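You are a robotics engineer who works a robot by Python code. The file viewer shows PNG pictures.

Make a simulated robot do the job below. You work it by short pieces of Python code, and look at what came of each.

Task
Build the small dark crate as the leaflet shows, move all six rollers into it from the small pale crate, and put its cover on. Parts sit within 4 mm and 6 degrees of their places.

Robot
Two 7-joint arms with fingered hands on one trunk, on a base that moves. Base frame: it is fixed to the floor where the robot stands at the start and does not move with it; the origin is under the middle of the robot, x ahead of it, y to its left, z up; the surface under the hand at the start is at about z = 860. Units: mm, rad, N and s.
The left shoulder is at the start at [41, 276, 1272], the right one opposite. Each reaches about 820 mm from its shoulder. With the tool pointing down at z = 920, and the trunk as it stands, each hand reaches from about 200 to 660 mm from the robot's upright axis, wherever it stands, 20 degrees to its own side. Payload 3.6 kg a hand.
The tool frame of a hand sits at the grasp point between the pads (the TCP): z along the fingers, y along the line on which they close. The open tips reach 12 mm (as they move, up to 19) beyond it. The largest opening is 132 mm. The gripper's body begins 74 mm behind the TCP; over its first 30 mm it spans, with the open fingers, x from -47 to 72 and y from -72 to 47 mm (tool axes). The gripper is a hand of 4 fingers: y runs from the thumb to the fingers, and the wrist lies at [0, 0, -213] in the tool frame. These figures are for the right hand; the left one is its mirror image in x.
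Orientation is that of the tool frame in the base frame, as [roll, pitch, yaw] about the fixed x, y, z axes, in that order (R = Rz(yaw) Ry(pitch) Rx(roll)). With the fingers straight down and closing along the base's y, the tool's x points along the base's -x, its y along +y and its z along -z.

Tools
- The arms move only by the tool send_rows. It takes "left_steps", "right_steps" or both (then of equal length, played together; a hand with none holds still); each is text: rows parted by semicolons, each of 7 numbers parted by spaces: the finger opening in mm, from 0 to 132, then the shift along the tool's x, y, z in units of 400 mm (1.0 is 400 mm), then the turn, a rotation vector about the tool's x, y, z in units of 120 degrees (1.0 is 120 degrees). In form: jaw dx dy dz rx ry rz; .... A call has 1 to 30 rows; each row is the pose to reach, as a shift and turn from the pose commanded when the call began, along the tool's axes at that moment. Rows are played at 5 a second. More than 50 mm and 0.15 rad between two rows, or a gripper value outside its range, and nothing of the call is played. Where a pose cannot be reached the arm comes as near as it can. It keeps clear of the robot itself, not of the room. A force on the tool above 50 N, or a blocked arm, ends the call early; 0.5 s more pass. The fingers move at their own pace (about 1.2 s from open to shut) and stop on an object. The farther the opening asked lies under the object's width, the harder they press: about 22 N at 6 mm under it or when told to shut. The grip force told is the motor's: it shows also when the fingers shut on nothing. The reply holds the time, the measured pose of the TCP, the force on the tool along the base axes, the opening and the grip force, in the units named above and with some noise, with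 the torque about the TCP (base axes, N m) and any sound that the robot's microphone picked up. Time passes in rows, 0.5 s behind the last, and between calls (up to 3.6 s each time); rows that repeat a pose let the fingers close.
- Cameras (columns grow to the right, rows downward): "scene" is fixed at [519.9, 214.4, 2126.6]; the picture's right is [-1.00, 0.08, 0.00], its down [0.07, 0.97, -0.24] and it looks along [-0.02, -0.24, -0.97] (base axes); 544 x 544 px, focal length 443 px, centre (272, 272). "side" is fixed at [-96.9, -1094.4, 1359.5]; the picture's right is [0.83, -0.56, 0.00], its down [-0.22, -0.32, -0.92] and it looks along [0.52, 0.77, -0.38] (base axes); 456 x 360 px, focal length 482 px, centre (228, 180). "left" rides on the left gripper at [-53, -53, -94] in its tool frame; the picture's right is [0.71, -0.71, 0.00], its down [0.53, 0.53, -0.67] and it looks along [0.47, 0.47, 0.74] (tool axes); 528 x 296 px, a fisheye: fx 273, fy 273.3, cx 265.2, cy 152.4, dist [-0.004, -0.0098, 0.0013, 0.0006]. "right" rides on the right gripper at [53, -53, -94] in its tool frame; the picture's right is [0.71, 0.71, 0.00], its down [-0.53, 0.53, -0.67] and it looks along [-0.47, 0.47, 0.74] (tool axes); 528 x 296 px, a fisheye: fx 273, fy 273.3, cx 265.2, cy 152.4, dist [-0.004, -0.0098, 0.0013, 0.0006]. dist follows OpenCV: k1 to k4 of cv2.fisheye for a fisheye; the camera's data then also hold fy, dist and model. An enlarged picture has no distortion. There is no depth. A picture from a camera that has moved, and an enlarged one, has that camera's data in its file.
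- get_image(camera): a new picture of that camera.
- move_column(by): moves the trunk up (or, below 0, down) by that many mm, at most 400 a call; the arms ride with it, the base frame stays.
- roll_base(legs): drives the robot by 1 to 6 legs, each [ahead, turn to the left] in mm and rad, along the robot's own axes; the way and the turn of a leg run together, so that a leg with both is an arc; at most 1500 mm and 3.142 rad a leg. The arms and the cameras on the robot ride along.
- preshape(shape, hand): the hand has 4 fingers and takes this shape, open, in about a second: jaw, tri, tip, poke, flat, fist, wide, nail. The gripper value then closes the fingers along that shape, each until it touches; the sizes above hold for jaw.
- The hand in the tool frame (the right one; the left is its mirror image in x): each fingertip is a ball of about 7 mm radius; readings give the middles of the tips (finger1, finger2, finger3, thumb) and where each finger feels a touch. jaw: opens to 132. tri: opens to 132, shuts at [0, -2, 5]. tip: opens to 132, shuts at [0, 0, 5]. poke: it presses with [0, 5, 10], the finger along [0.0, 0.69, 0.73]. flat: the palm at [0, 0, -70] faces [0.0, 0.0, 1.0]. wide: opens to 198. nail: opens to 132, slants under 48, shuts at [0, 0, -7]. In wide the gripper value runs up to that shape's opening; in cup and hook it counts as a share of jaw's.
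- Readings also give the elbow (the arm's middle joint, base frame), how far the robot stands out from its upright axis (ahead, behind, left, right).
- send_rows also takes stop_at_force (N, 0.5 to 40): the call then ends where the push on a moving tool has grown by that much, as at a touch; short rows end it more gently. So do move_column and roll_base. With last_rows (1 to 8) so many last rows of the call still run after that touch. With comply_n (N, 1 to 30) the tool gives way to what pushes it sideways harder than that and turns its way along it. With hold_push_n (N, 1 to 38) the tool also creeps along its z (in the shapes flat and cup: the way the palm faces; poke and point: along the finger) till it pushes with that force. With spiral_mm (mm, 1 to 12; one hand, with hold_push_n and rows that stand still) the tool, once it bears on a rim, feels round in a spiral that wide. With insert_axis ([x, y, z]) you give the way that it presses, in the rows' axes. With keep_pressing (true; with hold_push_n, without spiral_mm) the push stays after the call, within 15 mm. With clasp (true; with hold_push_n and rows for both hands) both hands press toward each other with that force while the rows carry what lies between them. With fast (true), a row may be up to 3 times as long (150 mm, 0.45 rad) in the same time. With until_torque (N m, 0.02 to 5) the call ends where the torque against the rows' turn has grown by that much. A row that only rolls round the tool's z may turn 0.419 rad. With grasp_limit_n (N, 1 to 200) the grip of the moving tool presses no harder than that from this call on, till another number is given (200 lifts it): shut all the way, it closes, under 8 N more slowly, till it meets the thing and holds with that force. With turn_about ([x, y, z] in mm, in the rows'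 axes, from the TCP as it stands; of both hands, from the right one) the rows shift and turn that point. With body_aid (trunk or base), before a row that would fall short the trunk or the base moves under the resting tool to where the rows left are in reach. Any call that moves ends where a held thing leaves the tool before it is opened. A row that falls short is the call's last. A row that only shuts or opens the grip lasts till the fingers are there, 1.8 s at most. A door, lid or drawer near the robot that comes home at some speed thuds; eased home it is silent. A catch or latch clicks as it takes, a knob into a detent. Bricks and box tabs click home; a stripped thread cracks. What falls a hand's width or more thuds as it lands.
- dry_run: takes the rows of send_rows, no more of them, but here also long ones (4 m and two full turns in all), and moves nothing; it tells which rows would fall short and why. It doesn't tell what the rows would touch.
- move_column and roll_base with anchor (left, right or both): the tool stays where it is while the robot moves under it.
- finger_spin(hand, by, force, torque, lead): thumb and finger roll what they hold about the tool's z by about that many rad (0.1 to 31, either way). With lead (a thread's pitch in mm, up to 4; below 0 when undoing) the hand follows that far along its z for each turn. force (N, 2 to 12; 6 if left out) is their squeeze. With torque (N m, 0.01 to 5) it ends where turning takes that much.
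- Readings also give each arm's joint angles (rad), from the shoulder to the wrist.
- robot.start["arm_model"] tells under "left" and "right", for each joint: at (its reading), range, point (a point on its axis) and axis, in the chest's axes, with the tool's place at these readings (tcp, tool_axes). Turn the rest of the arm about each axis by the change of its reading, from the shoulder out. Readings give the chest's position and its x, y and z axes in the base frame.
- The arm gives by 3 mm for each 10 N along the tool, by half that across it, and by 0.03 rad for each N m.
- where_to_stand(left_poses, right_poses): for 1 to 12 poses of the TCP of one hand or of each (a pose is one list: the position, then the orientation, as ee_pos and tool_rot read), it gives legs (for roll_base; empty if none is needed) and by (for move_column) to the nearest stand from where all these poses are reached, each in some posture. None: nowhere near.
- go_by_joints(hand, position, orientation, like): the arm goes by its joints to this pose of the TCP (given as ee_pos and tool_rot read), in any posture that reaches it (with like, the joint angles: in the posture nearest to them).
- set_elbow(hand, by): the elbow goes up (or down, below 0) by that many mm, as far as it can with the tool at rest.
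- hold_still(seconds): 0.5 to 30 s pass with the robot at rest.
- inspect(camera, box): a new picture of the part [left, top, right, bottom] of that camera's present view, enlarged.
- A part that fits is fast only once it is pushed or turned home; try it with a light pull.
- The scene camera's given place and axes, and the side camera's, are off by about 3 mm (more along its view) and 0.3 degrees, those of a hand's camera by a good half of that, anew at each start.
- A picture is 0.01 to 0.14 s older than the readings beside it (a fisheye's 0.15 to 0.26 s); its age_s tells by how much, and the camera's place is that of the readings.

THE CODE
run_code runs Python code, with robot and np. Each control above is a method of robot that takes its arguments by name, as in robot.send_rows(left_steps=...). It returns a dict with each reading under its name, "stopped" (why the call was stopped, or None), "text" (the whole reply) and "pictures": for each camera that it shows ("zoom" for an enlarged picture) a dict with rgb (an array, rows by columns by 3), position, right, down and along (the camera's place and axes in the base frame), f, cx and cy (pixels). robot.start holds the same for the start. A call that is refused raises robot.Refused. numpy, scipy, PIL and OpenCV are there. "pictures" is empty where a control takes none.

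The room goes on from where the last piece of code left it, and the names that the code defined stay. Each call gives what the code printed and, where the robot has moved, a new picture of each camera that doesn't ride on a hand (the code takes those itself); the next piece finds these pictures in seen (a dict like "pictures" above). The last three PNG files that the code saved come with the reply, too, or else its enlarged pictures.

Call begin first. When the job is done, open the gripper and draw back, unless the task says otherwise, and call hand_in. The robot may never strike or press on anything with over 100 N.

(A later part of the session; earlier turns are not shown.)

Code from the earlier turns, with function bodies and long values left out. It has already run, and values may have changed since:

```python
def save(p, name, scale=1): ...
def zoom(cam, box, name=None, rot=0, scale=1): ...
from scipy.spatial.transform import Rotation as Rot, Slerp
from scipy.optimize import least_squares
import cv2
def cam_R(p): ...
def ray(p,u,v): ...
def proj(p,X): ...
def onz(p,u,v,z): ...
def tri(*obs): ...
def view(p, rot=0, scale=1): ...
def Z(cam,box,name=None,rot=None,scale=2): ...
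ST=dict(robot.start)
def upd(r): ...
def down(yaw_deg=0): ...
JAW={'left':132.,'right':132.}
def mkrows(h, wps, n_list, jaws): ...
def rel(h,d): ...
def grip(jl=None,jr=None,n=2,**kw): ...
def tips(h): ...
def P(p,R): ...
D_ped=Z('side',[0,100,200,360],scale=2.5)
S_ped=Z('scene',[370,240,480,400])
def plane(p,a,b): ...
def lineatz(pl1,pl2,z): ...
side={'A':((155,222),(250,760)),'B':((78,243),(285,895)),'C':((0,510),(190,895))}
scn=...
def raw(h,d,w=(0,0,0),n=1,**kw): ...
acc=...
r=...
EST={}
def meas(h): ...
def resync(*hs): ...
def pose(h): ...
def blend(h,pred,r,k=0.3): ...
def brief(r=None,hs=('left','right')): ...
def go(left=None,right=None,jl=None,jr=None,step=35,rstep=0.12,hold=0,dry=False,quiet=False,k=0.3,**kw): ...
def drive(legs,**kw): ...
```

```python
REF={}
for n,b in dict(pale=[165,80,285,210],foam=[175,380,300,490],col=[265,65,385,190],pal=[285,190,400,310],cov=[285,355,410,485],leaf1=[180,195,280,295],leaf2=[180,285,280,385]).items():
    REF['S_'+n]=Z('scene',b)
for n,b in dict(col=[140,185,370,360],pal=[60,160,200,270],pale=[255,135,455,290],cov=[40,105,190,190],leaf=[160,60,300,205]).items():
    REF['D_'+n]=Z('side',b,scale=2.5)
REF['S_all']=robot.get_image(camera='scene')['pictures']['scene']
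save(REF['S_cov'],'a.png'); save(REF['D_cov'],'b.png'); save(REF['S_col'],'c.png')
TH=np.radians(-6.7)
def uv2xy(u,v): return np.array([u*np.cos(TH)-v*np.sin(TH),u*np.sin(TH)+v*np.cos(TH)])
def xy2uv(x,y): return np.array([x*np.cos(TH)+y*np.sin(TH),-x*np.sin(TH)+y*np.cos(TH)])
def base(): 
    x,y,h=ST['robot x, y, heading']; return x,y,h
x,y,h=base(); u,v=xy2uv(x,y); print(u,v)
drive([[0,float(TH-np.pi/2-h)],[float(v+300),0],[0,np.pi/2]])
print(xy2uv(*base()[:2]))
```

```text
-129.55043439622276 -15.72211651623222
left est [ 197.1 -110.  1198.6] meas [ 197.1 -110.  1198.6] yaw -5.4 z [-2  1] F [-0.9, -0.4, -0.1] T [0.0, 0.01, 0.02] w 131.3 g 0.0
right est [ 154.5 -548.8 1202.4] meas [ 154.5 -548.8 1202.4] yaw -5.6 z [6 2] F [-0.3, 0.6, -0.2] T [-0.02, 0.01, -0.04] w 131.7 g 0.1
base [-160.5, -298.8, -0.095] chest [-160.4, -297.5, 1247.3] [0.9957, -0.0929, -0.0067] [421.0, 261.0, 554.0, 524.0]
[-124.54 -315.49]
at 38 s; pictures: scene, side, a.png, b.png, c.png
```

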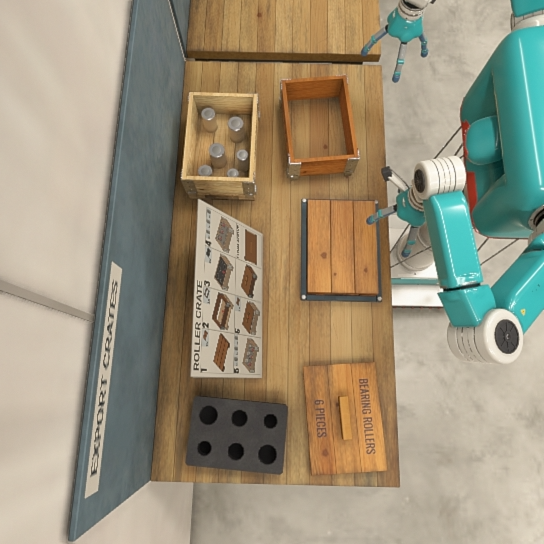

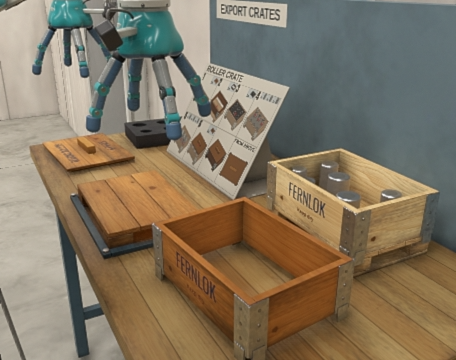

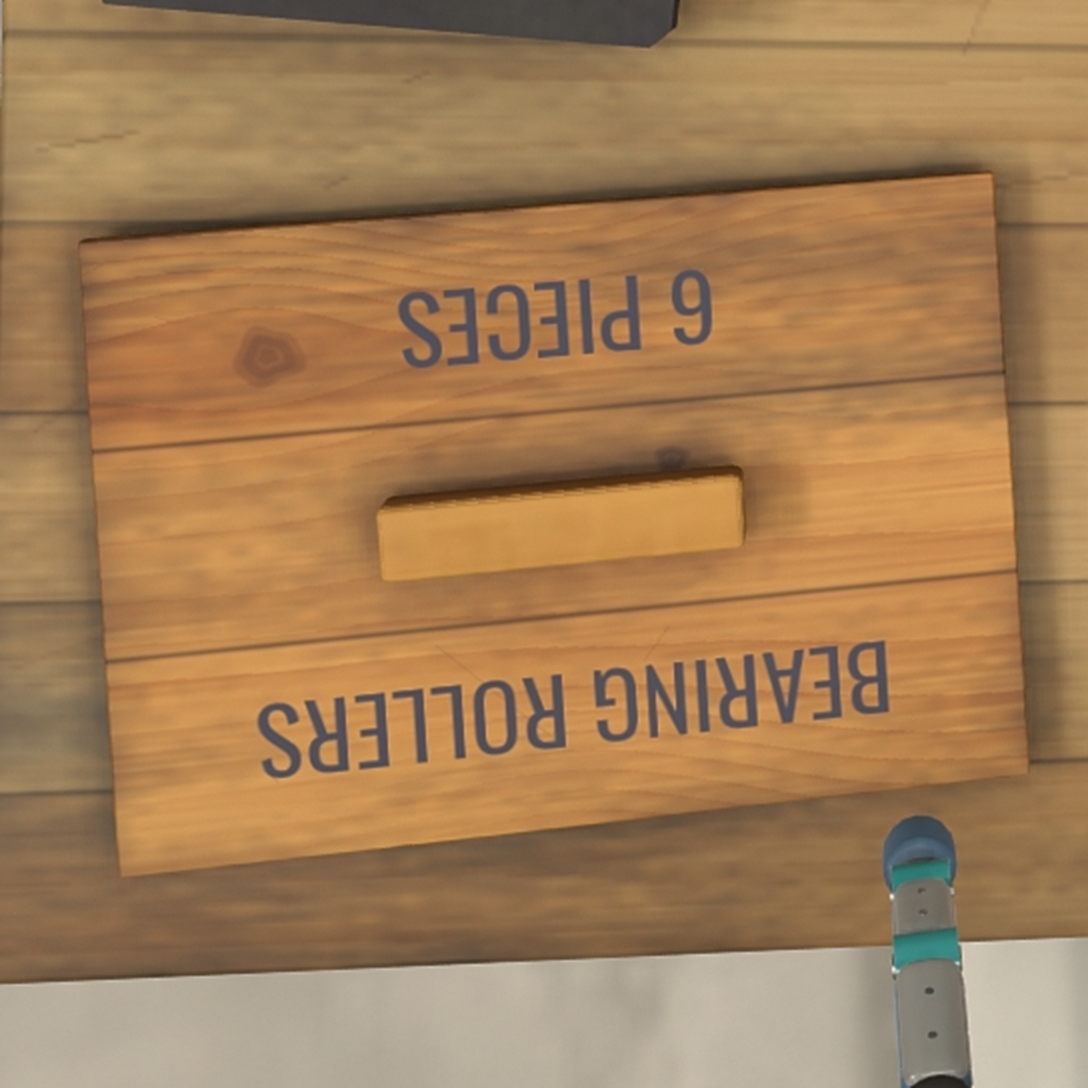

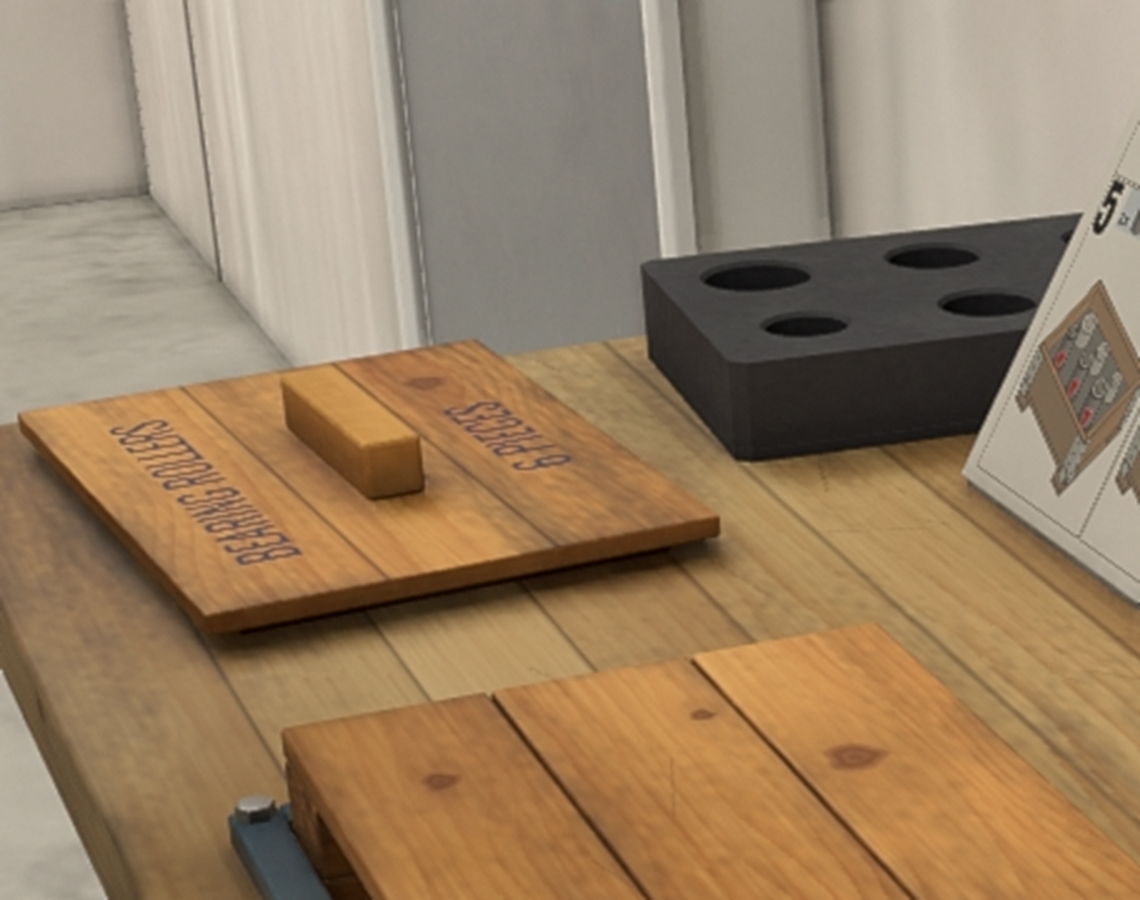

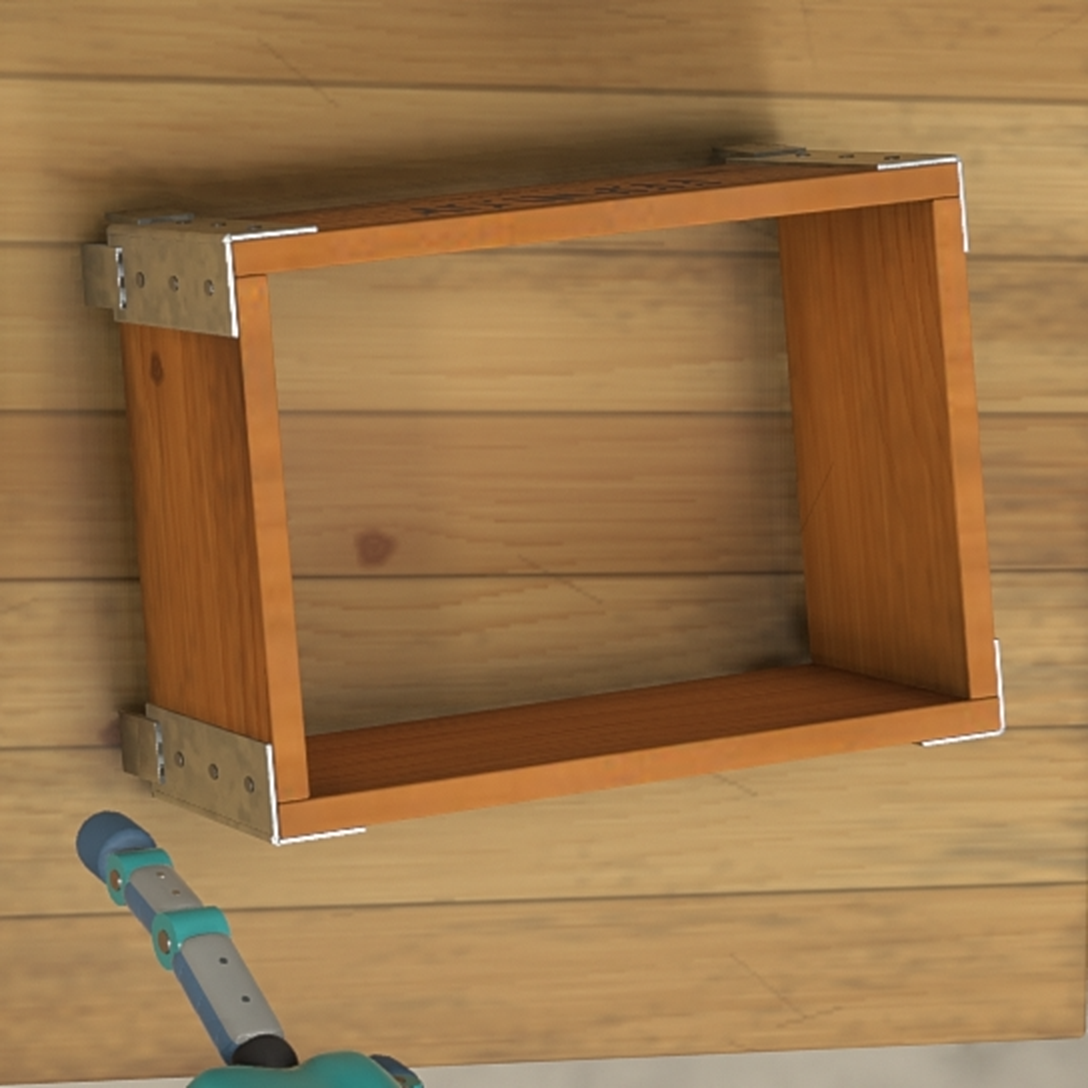

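```python
drive([[90,0]])
def camtool(h):
    s=-1 if h=='left' else 1
    return np.array([53*s,-53,-94.]), np.array([-0.47*s,0.47,0.74])/np.linalg.norm([0.47,0.47,0.74])
def lookpose(h,target,R,dist):
    c,a=camtool(h); return np.array(target,float)-R.apply(a)*dist-R.apply(c), R
CAL=[]
def hz(h,box,name=None,scale=1):
    r=robot.inspect(camera=h,box=box); p=view(r['pictures']['zoom'],0,scale)
    p['hand']=h; p['tcp']=pose(h); p['tcpm']=meas(h)
    if name: save(p,name)
    return p
def hfull(h,name=None,scale=2):
    p=dict(robot.get_image(camera=h)['pictures'][h]); p['hand']=h; p['tcp']=pose(h); p['tcpm']=meas(h)
    if name: save(p,name,scale)
    return p
for yaw in (0,45,90,135): print(yaw,lookpose('left',[288,-157,902],down(yaw),380)[0])
for yaw in (0,-45,45,90): print(yaw,lookpose('right',[400,-250,902],down(yaw),380)[0])
t=lookpose('left',[288,-157,902],down(90),400)
go(left=t,right=([300,-560,1150],down(0)),hold=2)
p=hfull('left','a.png'); q=hz('left',[140,10,390,260],'b.png',2)
print({k:v for k,v in q.items() if k!='rgb'},q['rgb'].shape)
```

```text
left est [ 288.  -115.3 1198. ] meas [ 288.  -115.3 1198. ] yaw -5.4 z [-2  1] F [-0.3, -0.7, 0.4] T [-0.01, 0.0, 0.04] w 131.3 g 0.1
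right est [ 245.4 -554.8 1201.8] meas [ 245.4 -554.8 1201.8] yaw -5.6 z [6 2] F [0.1, 1.3, -0.2] T [0.0, -0.02, -0.02] w 131.7 g 0.0
base [-70.6, -303.7, -0.09] chest [-70.0, -303.4, 1248.1] [0.9957, -0.0929, -0.0067] [421.0, 260.0, 554.0, 524.0]
0 [ 414.55 -283.55 1090.7 ]
45 [ 466.97 -157.   1090.7 ]
90 [ 414.55  -30.45 1090.7 ]
135 [ 288.     21.97 1090.7 ]
0 [ 273.45 -376.55 1090.7 ]
-45 [ 221.03 -250.   1090.7 ]
45 [ 400.   -428.97 1090.7 ]
90 [ 526.55 -376.55 1090.7 ]
  (off target by [-58.3  -43.    38.72] [  3.44   1.28 714.2 ] mrad)
  (off target by [-27.6   1.4  24.8] [-0.59 -0.02 51.59] mrad)
left est [ 365.7  -64.  1144.3] meas [ 365.7  -64.  1144.3] yaw 49.1 z [ 3 -2] F [-0.8, -0.8, 1.3] T [0.03, 0.03, -0.03] w 131.3 g 0.1
right est [ 272.4 -558.6 1174.8] meas [ 272.4 -558.6 1174.8] yaw -3.0 z [0 1] F [-0.6, -0.4, 0.6] T [-0.01, 0.04, 0.02] w 131.7 g 0.1
  >> right hand out of reach, approached as far as the arm can: row 8 (row 8: joint 1, 2 at its end (1 is at the shoulder); short by 6.0 mm and 0.0 rad)
{'position': array([ 440.6,  -59.9, 1238.8]), 'right': array([ 0.07, -1.  ,  0.  ]), 'down': array([-0.74, -0.05,  0.67]), 'along': array([-0.67, -0.05, -0.74]), 'f': 956.4, 'cx': 528.6, 'cy': 612.2, 'age_s': 0.229, 'hand': 'left', 'tcp': (array([ 365.7,  -64. , 1144.3]), Rotation.from_matrix(array([[-0.66, -0.76,  0.  ],
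                            [-0.76,  0.66, -0.  ],
                            [ 0.  , -0.  , -1.  ]]))), 'tcpm': (array([ 365.7,  -64. , 1144.3]), Rotation.from_matrix(array([[-0.66, -0.76,  0.  ],
                            [-0.76,  0.66, -0.  ],
                            [ 0.  , -0.  , -1.  ]])))} (1056, 1056, 3)
at 42 s; pictures: scene, side, a.png, b.png
```

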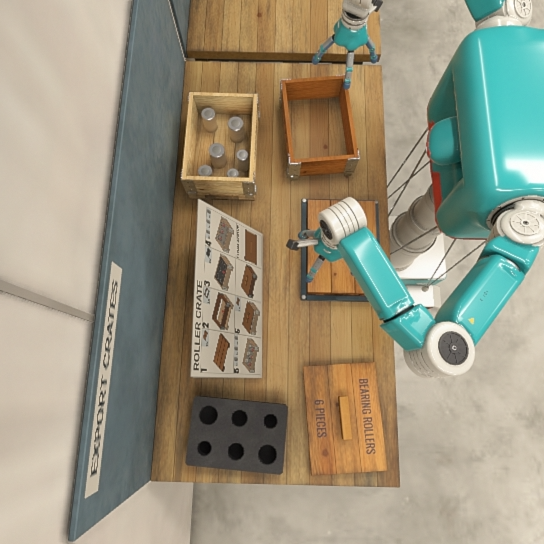

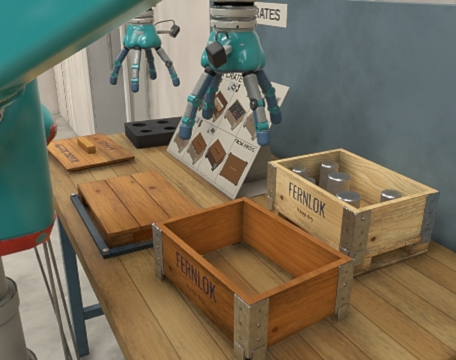

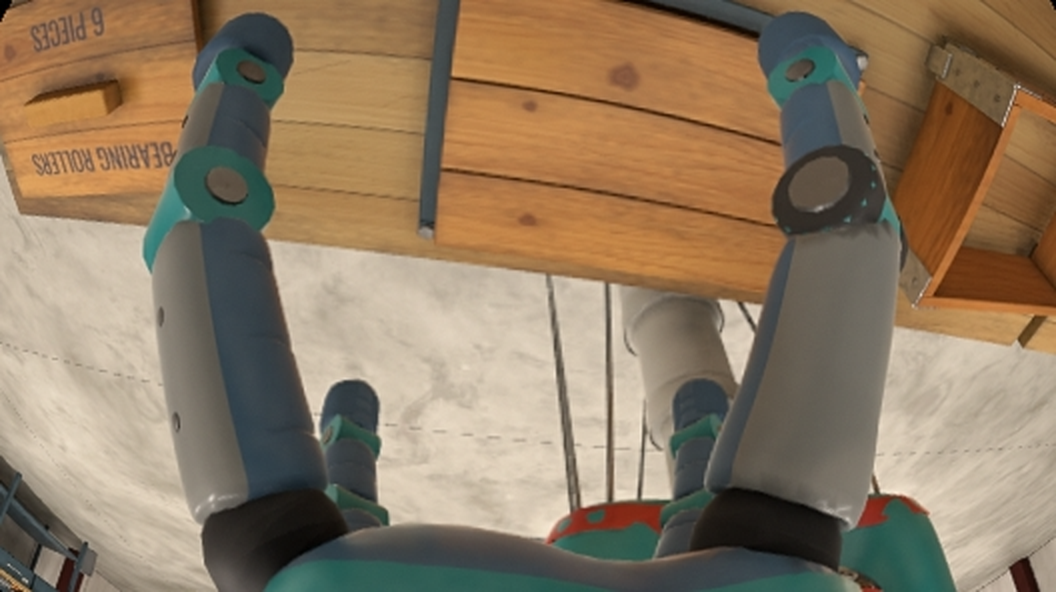

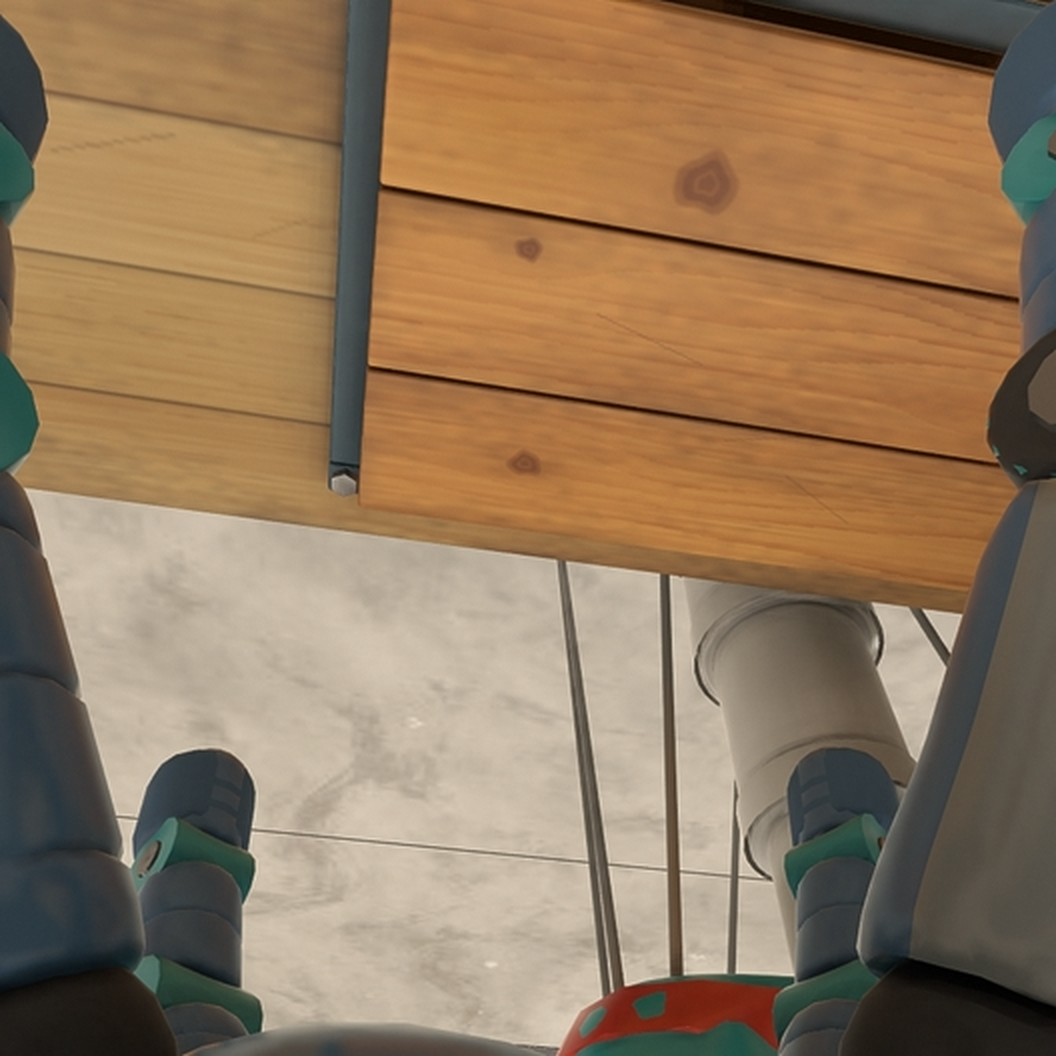

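```python
AM=robot.start['arm_model']
def chestT():
    return np.array(ST['chest position']),np.array(ST['chest axes']).T
def fk(h,q,ch=None,pts=False):
    m=AM[h]; R=np.eye(3); t=np.zeros(3); P_=[]
    for i in range(7):
        a=np.array(m['axis'][i]); a=a/np.linalg.norm(a); p=np.array(m['point'][i])
        P_.append(R@p+t)
        Ri=Rot.from_rotvec(a*(q[i]-m['at'][i])).as_matrix()
        t=R@(p-Ri@p)+t; R=R@Ri
    c,C=ch or chestT()
    pos=C@(R@np.array(m['tcp'])+t)+c; Rm=C@R@np.array(m['tool_axes']).T
    if pts: return pos,Rot.from_matrix(Rm),np.array([C@p+c for p in P_])
    return pos,Rot.from_matrix(Rm)
def ik(h,p,R,q0=None,ch=None,w=3.0):
    rg=np.array(AM[h]['range']); mid=rg.mean(1); half=(rg[:,1]-rg[:,0])/2
    q0=np.array(ST[h+'_joint angles']) if q0 is None else np.array(q0)
    def f(q):
        a,B=fk(h,q,ch); return np.r_[a-p,(B*R.inv()).as_rotvec()*300, w*((q-mid)/half)**3*0.5]
    s=least_squares(f,np.clip(q0,rg[:,0]+.02,rg[:,1]-.02),bounds=(rg[:,0]+.01,rg[:,1]-.01))
    return s.x,np.linalg.norm(s.fun[:6])
for h in('left','right'):
    a,B,pp=fk(h,ST[h+'_joint angles'],pts=True); print(h,ST[h+'_joint angles'],a,meas(h)[0],np.round((B*meas(h)[1].inv()).as_rotvec()*1000),pp[3],ST[h+'_elbow'])
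for p,yaw in [([322,-671,945],0),([322,-671,1050],0),([275,-291,1050],-6),([275,-291,975],-6),([300,-560,1150],0)]:
    q,e=ik('right',np.array(p),down(yaw),q0=[1.6,0.9,1.1,1.9,1.3,1.7,0.1]); print(p,q,round(e,1),fk('right',q,pts=True)[2][3])
    q,e=ik('right',np.array(p),down(yaw)); print('   ',q,round(e,1),fk('right',q,pts=True)[2][3])
for p,yaw in [([318,-401,945],0),([318,-401,1050],0),([301,-22,1050],-6),([301,-22,975],-6)]:
    q,e=ik('left',np.array(p),down(yaw)); print(p,q,round(e,1),fk('left',q,pts=True)[2][3])
```

```text
left [1.459, 1.267, -1.129, 1.969, -1.337, 1.655, 0.414] [ 364.82  -63.5  1146.97] [ 365.7  -64.  1144.3] [-0.  1. -1.] [ 216.6   183.8  1327.96] [216.7, 182.8, 1326.1]
right [-1.154, 2.562, 1.515, 1.939, 2.053, -1.452, -0.532] [ 271.87 -558.69 1177.  ] [ 272.4 -558.6 1174.8] [1. 1. 1.] [  92.27 -785.1  1410.19] [92.0, -786.3, 1407.2]
[322, -671, 945] [ 1.9  -0.29  2.47  1.86  1.62  1.1   0.29] 0.0 [ 220.91 -434.09 1289.94]
    [-1.14  2.56  0.7   1.93  1.91 -0.69 -0.92] 57.8 [  89.93 -798.54 1393.05]
[322, -671, 1050] [ 2.12 -0.26  2.4   1.93  1.4   1.23  0.34] 0.0 [ 203.75 -423.05 1354.12]
    [-1.14  2.56  0.95  1.79  2.02 -1.04 -0.98] 3.9 [  91.66 -793.81 1398.26]
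[275, -291, 1050] [ 1.83 -0.39  2.56  0.04  1.04  1.79  2.28] 138.9 [ 209.29 -414.02 1257.6 ]
    [-1.14  2.56  1.39  2.34  1.87 -0.85 -0.13] 220.2 [  91.01 -787.15 1408.93]
[275, -291, 975] [ 1.64 -0.39  2.56  0.04  0.96  1.64  2.23] 140.4 [ 211.51 -430.09 1206.51]
    [-1.14  2.56  1.23  2.38  1.73 -0.72 -0.1 ] 246.4 [  91.8  -789.3  1404.86]
[300, -560, 1150] [ 2.55 -0.39  2.56  1.98  1.19  1.38  0.62] 11.2 [ 118.25 -356.7  1415.34]
    [-1.14  2.56  1.4   1.92  2.03 -1.34 -0.65] 18.5 [  90.95 -787.04 1409.17]
[318, -401, 945] [ 1.62  0.16 -1.65  1.37 -1.49  1.2   0.02] 0.0 [ 293.21 -131.36 1260.11]
[318, -401, 1050] [ 1.86  0.26 -1.61  1.44 -1.26  1.26 -0.01] 0.0 [ 287.18 -124.62 1343.12]
[301, -22, 1050] [ 1.43  1.48 -1.46  2.28 -1.49  1.32 -0.5 ] 0.0 [ 166.13  224.9  1330.95]
[301, -22, 975] [ 1.2   1.39 -1.44  2.24 -1.7   1.25 -0.46] 0.0 [ 180.19  223.01 1283.54]
at 42 s; pictures: none, as the robot has not moved
```

```python
QG=[1.46,1.27,-1.13,1.97,-1.34,1.655,0.0]
for p,yaw in [([322,-671,945],0),([322,-671,1050],0),([275,-291,1050],-6),([275,-291,975],-6),([300,-560,1150],0),([300,-560,1200],0)]:
    q,e=ik('right',np.array(p),down(yaw),q0=QG); print(p,q,round(e,1),fk('right',q,pts=True)[2][3])
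q1=q; q0=np.array(ST['right_joint angles'])
for t in np.linspace(0,1,11):
    a,B,pp=fk('right',q0+(q1-q0)*t,pts=True); print(round(t,1),a,B.apply([0,0,1]),pp[3],pp[5])
```

```text
[322, -671, 945] [ 1.19  1.23 -1.45  1.88 -1.66  1.22  2.38] 0.0 [ 115.26 -846.24 1259.51]
[322, -671, 1050] [ 1.53  1.35 -1.58  1.94 -1.42  1.3   2.34] 0.0 [ 102.37 -845.09 1335.22]
[275, -291, 1050] [ 2.46  0.11 -2.22  1.69 -0.37  0.67  2.66] 0.0 [ 155.77 -451.96 1471.85]
[275, -291, 975] [ 2.36 -0.05 -2.31  1.64 -0.32  0.52  2.63] 0.0 [ 171.33 -421.34 1424.66]
[300, -560, 1150] [ 2.    1.18 -1.75  2.03 -1.14  1.32  2.59] 0.0 [ 128.92 -785.39 1423.79]
[300, -560, 1200] [ 2.11  1.2  -1.75  1.96 -1.03  1.4   2.53] 0.0 [ 115.09 -780.15 1446.3 ]
0.0 [ 271.87 -558.69 1177.  ] [-0.  0. -1.] [  92.27 -785.1  1410.19] [ 272.   -559.1  1389.91]
0.1 [ 361.71 -631.72 1240.11] [ 0.49 -0.08 -0.87] [  36.68 -800.44 1443.16] [ 257.37 -614.03 1424.85]
0.2 [ 408.04 -703.77 1333.7 ] [ 0.82 -0.13 -0.56] [ -18.26 -820.37 1448.03] [ 233.14 -676.96 1452.09]
0.3 [ 415.07 -752.66 1414.63] [ 0.97 -0.07 -0.22] [ -59.49 -843.14 1428.41] [ 207.79 -736.77 1460.51]
0.4 [ 406.52 -763.63 1458.64] [1.   0.09 0.05] [ -77.11 -865.25 1393.56] [ 194.67 -781.94 1448.1 ]
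0.5 [ 398.59 -728.92 1464.05] [0.92 0.34 0.19] [ -67.12 -882.1  1356.32] [ 202.82 -802.1  1423.53]
0.6 [ 388.07 -652.96 1437.82] [0.74 0.65 0.18] [ -32.74 -889.03 1329.93] [ 230.32 -790.96 1400.38]
0.7 [ 362.98 -560.39 1383.61] [ 0.46  0.89 -0.02] [  16.29 -882.54 1324.49] [ 265.17 -749.43 1388.75]
0.8 [ 324.89 -493.87 1305.93] [ 0.15  0.91 -0.4 ] [  66.28 -861.21 1344.44] [ 292.66 -686.72 1390.21]
0.9 [ 296.97 -492.23 1228.22] [-0.03  0.59 -0.81] [ 103.02 -826.03 1387.66] [ 304.05 -618.1  1399.79]
1.0 [ 300. -560. 1200.] [-0.  0. -1.] [ 115.09 -780.15 1446.3 ] [ 300.04 -559.99 1412.91]
at 42 s; pictures: none, as the robot has not moved
```

```python
tp=np.array([290,-540,1180.]); q,e=ik('right',tp,down(180),q0=[1.6,1.2,-1.3,1.96,-1.3,1.5,-0.6]); print(q,e)
def gj(h,p,R,like):
    r=upd(robot.go_by_joints(hand=h,position=list(map(float,p)),orientation=list(map(float,R.as_euler('xyz'))),like=list(map(float,like))))
    blend(h,(np.array(p,float),R),r); brief(r,(h,)); print(r[h+'_joint angles'],r[h+'_elbow']); return r
r=gj('right',tp,down(180),q)
```

```text
[ 1.96  1.17 -1.59  2.03 -1.11  1.43 -0.48] 0.0022201213222703925
right est [ 290.06 -540.12 1180.24] meas [ 290.2 -540.4 1180.8] yaw 179.7 z [-5 -1] F [0.2, 0.5, 0.1] T [0.0, 0.02, -0.01] w 131.8 g 0.1
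[1.911, 1.164, -1.522, 2.021, -1.126, 1.466, -0.464] [138.0, -782.9, 1414.3]
at 50 s; pictures: scene, side
```

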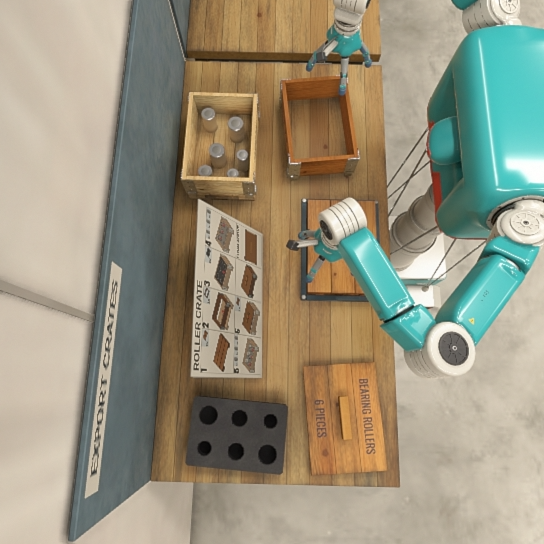

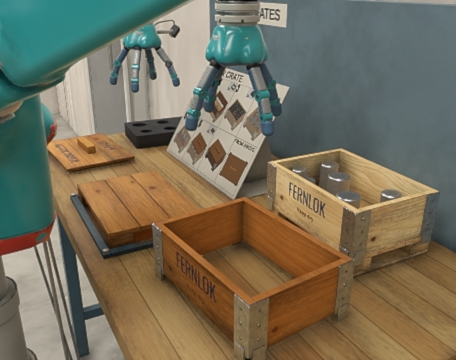

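```python
S_l1,S_l2,D_l=REF['S_leaf1'],REF['S_leaf2'],REF['D_leaf']
def shoot(h):
    robot.hold_still(seconds=0.5)
    for b in ([150,0,380,200],[0,0,170,170],[360,0,528,170]):
        p=hz(h,b); p['shot']=len(SHOTS); CAL.append(p)
    SHOTS.append((h,pose(h),meas(h),list(ST[h+'_joint angles'])))
SHOTS=[]; CAL=[]
go(right=([290,-620,1180],down(180)),quiet=True)
for p,yaw in [([290,0,1120],125),([414,-30,1130],90),([440,-157,1135],45),([400,-270,1120],0),([300,-290,1110],-45),([280,-200,1120],-100)]:
    go(left=(p,down(yaw)),hold=2); shoot('left')
go(left=([300,60,1180],down(0)))
mos=np.vstack([np.hstack([cv2.resize(CAL[i*3+j]['rgb'],(264,264)) for i in range(len(SHOTS))]) for j in range(3)]); save(mos,'a.png')
```

```text
left est [ 289.46    0.84 1120.21] meas [ 288.2    2.8 1120.7] yaw 124.8 z [0 0] F [0.7, 0.4, -0.1] T [0.01, -0.02, -0.04] w 131.3 g 0.1
  >> left_mean force: [-0.05, 0.38, -0.1] | right_mean force: [-0.1, -0.27, -0.02]
left est [ 413.94  -30.03 1130.  ] meas [ 413.8  -30.1 1130. ] yaw 90.0 z [-7 -2] F [-0.5, 0.0, 0.0] T [0.04, -0.02, 0.0] w 131.3 g 0.1
  >> left_mean force: [0.74, 0.23, 0.46] | right_mean force: [0.28, 0.01, -0.03]
left est [ 440.66 -156.52 1135.  ] meas [ 442.2 -155.4 1135. ] yaw 45.0 z [2 5] F [-0.5, 0.0, -0.5] T [-0.01, 0.01, -0.01] w 131.3 g 0.2
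  >> left_mean force: [-0.04, 0.34, 0.28] | right_mean force: [0.06, 0.34, 0.04]
left est [ 400.48 -269.4  1119.73] meas [ 401.6 -268.  1119.1] yaw 0.4 z [-4  4] F [0.3, 0.3, 0.3] T [-0.01, 0.02, 0.01] w 131.3 g 0.0
  >> left_mean force: [-0.24, -0.63, -0.39] | right_mean force: [-0.28, -0.16, -0.01]
left est [ 300.24 -290.36 1110.  ] meas [ 300.8 -291.2 1110. ] yaw -45.2 z [ 2 -3] F [0.9, 0.2, -0.6] T [-0.01, 0.02, -0.03] w 131.3 g 0.1
  >> left_mean force: [-0.05, -0.19, 0.25] | right_mean force: [-0.36, -0.33, -0.27]
left est [ 279.97 -199.64 1119.97] meas [ 279.9 -198.8 1119.9] yaw -100.2 z [3 6] F [0.2, -0.3, 0.4] T [0.0, 0.0, -0.01] w 131.3 g 0.2
  >> left_mean force: [-0.26, 0.13, 0.23] | right_mean force: [0.1, 0.42, 0.26]
left est [ 299.55   60.18 1180.6 ] meas [ 298.5   60.6 1182. ] yaw 0.2 z [ 0 -2] F [0.7, 0.6, 0.5] T [0.03, 0.0, 0.03] w 131.3 g 0.1
at 71 s; pictures: scene, side, a.png
```

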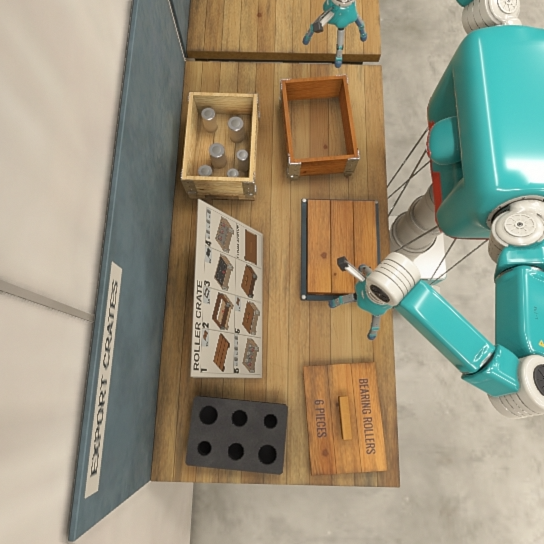

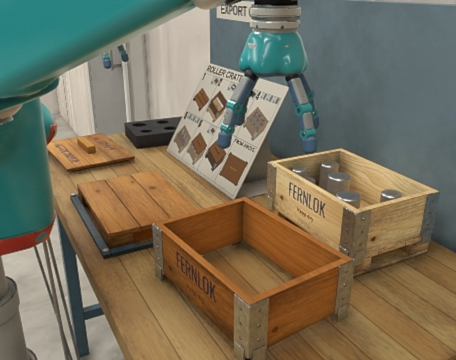

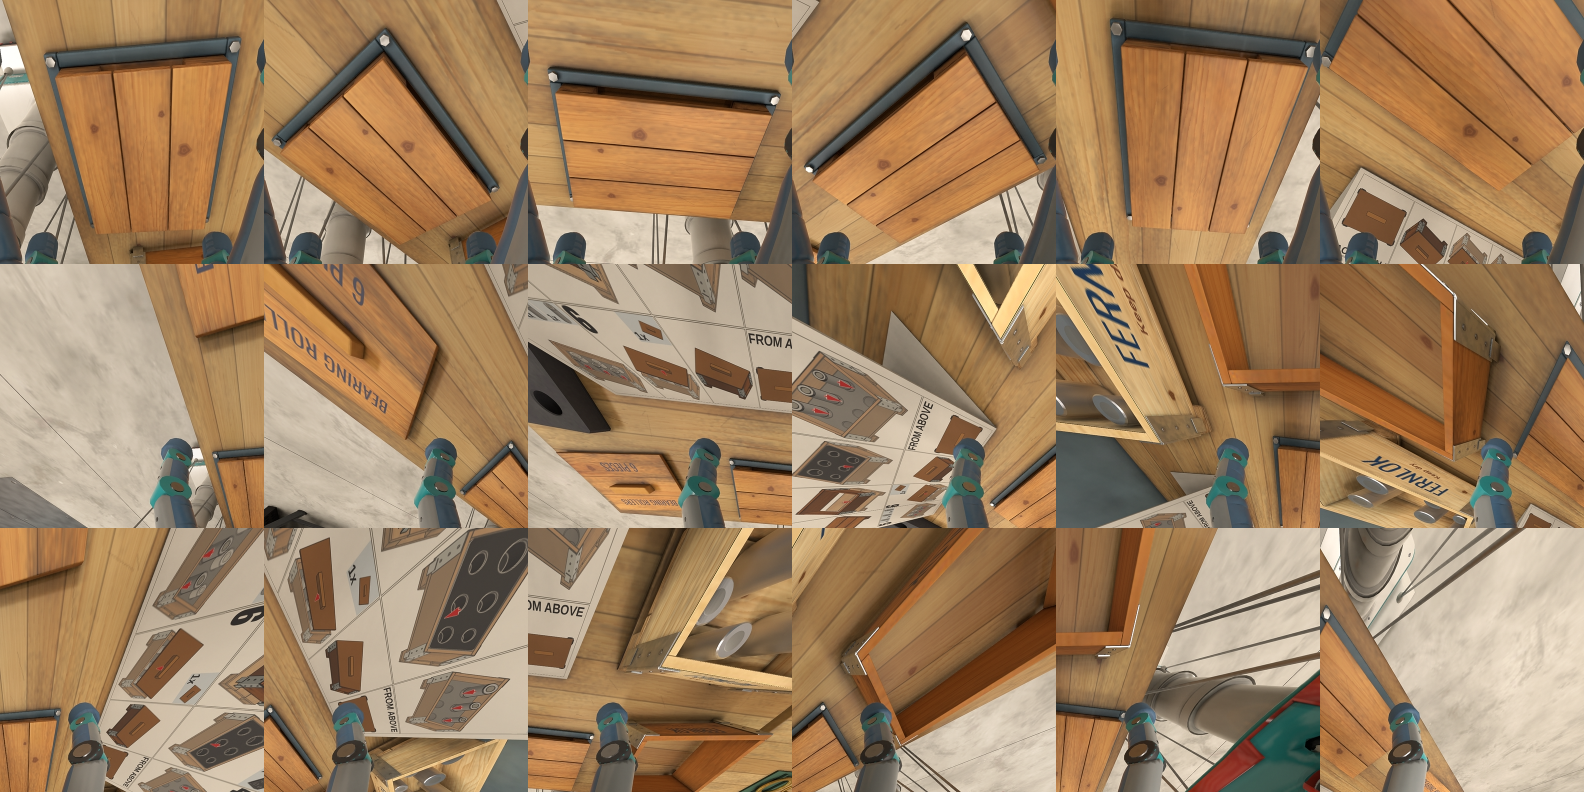

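```python
n0=len(SHOTS)
for p,yaw in [([400,-400,1130],265),([450,-400,1130],180),([440,-300,1130],110),([400,-300,1110],80),([300,-350,1110],45),([320,-380,1120],10)]:
    pa,Ra=pose('right')
    go(right=(p,down(yaw)),hold=2); shoot('right'); print(ST['right_joint angles'])
go(right=([300,-560,1180],down(120)))
go(right=([290,-620,1180],down(180)))
mos=np.vstack([np.hstack([cv2.resize(CAL[i*3+j]['rgb'],(264,264)) for i in range(n0,len(SHOTS))]) for j in range(3)]); save(mos,'a.png')
```

```text
right est [ 399.94 -400.36 1129.88] meas [ 399.8 -401.2 1129.6] yaw -95.1 z [ 1 -1] F [-0.2, 0.2, -0.6] T [-0.01, -0.02, -0.03] w 131.8 g 0.1
  >> left_mean force: [0.14, 0.05, -0.32] | right_mean force: [0.26, 0.15, 0.05]
[1.777, 0.574, -1.422, 1.412, -1.293, 1.522, -1.963]
right est [ 449.97 -400.15 1130.18] meas [ 449.9 -400.5 1130.6] yaw -179.8 z [-4 -1] F [-0.3, -0.9, -0.3] T [0.0, 0.0, 0.02] w 131.8 g 0.1
  >> left_mean force: [0.05, -0.38, 0.33] | right_mean force: [-0.11, -0.22, 0.28]
[1.833, 0.463, -1.546, 1.11, -1.201, 1.494, -0.689]
right est [ 440.3  -299.28 1130.63] meas [ 441.  -297.6 1132.1] yaw 110.2 z [ 5 -1] F [0.1, -0.4, -0.6] T [0.02, 0.01, 0.03] w 131.8 g 0.1
  >> left_mean force: [-0.02, -0.22, -0.02] | right_mean force: [-0.02, -0.07, 0.17]
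[1.946, 0.157, -1.649, 0.815, -1.051, 1.475, 0.534]
right est [ 399.52 -300.42 1110.39] meas [ 398.4 -301.4 1111.3] yaw 79.9 z [ 4 -1] F [0.5, -0.4, 0.0] T [-0.02, -0.01, -0.01] w 131.8 g 0.2
  >> left_mean force: [-0.04, 0.06, -0.2] | right_mean force: [-0.22, 0.14, 0.06]
[2.011, 0.271, -1.749, 1.154, -0.979, 1.307, 1.218]
right est [ 300.12 -350.15 1109.67] meas [ 300.4 -350.5 1108.9] yaw 45.2 z [2 3] F [-0.3, 0.0, 0.0] T [0.03, 0.01, 0.0] w 131.8 g 0.1
  >> left_mean force: [-0.05, -0.54, -0.26] | right_mean force: [-0.22, -0.7, -0.37]
[2.187, 0.522, -1.869, 1.768, -0.944, 1.04, 2.056]
right est [ 319.58 -380.09 1120.24] meas [ 318.6 -380.3 1120.8] yaw 9.9 z [-3  2] F [-0.4, -1.1, -0.4] T [-0.01, -0.02, -0.03] w 131.8 g 0.0
  >> left_mean force: [0.21, 0.23, -0.12] | right_mean force: [0.01, -0.51, 0.17]
[2.257, 0.564, -1.993, 1.747, -0.827, 1.011, 2.51]
right est [ 299.73 -559.7  1179.82] meas [ 299.1 -559.  1179.4] yaw 120.2 z [-1  1] F [0.8, 1.2, 0.2] T [0.0, 0.0, 0.0] w 131.8 g 0.1
right est [ 289.97 -620.12 1179.76] meas [ 289.9 -620.4 1179.2] yaw -179.9 z [-4  2] F [-0.1, 0.7, -0.1] T [0.01, 0.01, 0.05] w 131.8 g 0.0
at 94 s; pictures: scene, side, a.png
```

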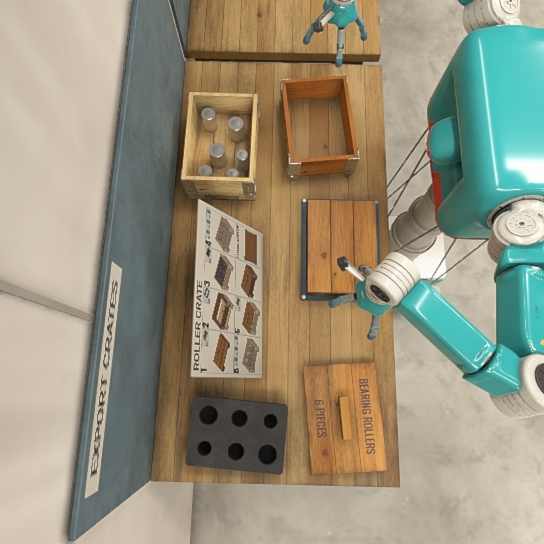

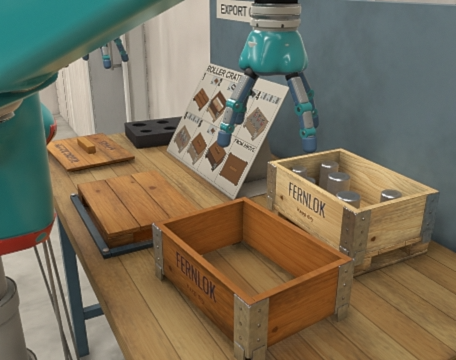

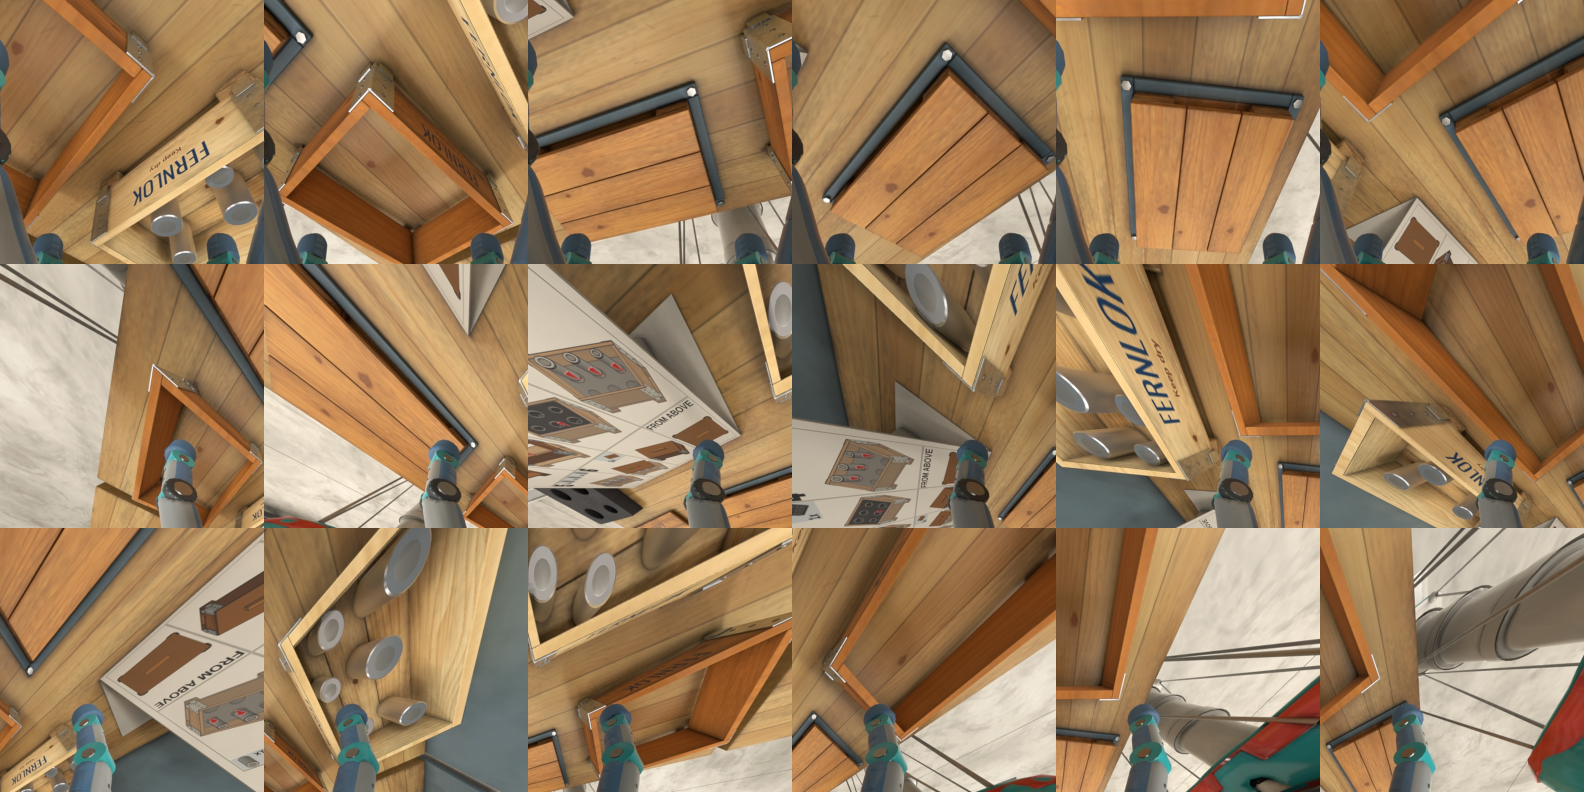

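```python
def gray(p):
    if 'g' not in p: p['g']=cv2.cvtColor(p['rgb'],cv2.COLOR_RGB2GRAY).astype(np.float32)
    return p['g']
def ortho(p,O,ex,ey,nx,ny,res,color=False):
    """image whose pixel (i,j) is the point O+ex*(j-(nx-1)/2)*res+ey*(i-(ny-1)/2)*res"""
    jj,ii=np.meshgrid((np.arange(nx)-(nx-1)/2)*res,(np.arange(ny)-(ny-1)/2)*res)
    X=np.array(O)+jj.reshape(-1,1)*np.array(ex)+ii.reshape(-1,1)*np.array(ey)
    uv=proj(p,X).astype(np.float32)-0.5
    dep=(X-p['position'])@np.array(p['along']); uv[dep<=1]=-10
    H,W=p['rgb'].shape[:2]
    ok=((uv[:,0]>0)&(uv[:,1]>0)&(uv[:,0]<W-1)&(uv[:,1]<H-1)).reshape(ny,nx)
    im=cv2.remap(p['rgb'] if color else gray(p),uv[:,0].reshape(ny,nx),uv[:,1].reshape(ny,nx),cv2.INTER_LINEAR)
    return im,ok
def bp(im): return cv2.GaussianBlur(im,(0,0),1.2)-cv2.GaussianBlur(im,(0,0),7)
S_all=REF['S_all']
a=tri((S_all,198.5,199.5),(REF['D_leaf'],985*(1140/1140),0))[0] if False else None
# leaflet corners
Dl=Z('side',[160,60,300,205],scale=2.5)
save(REF['D_leaf'],'a.png'); save(REF['S_leaf1'],'b.png'); save(REF['S_leaf2'],'c.png')
```

```text
at 94 s; pictures: a.png, b.png, c.png
```

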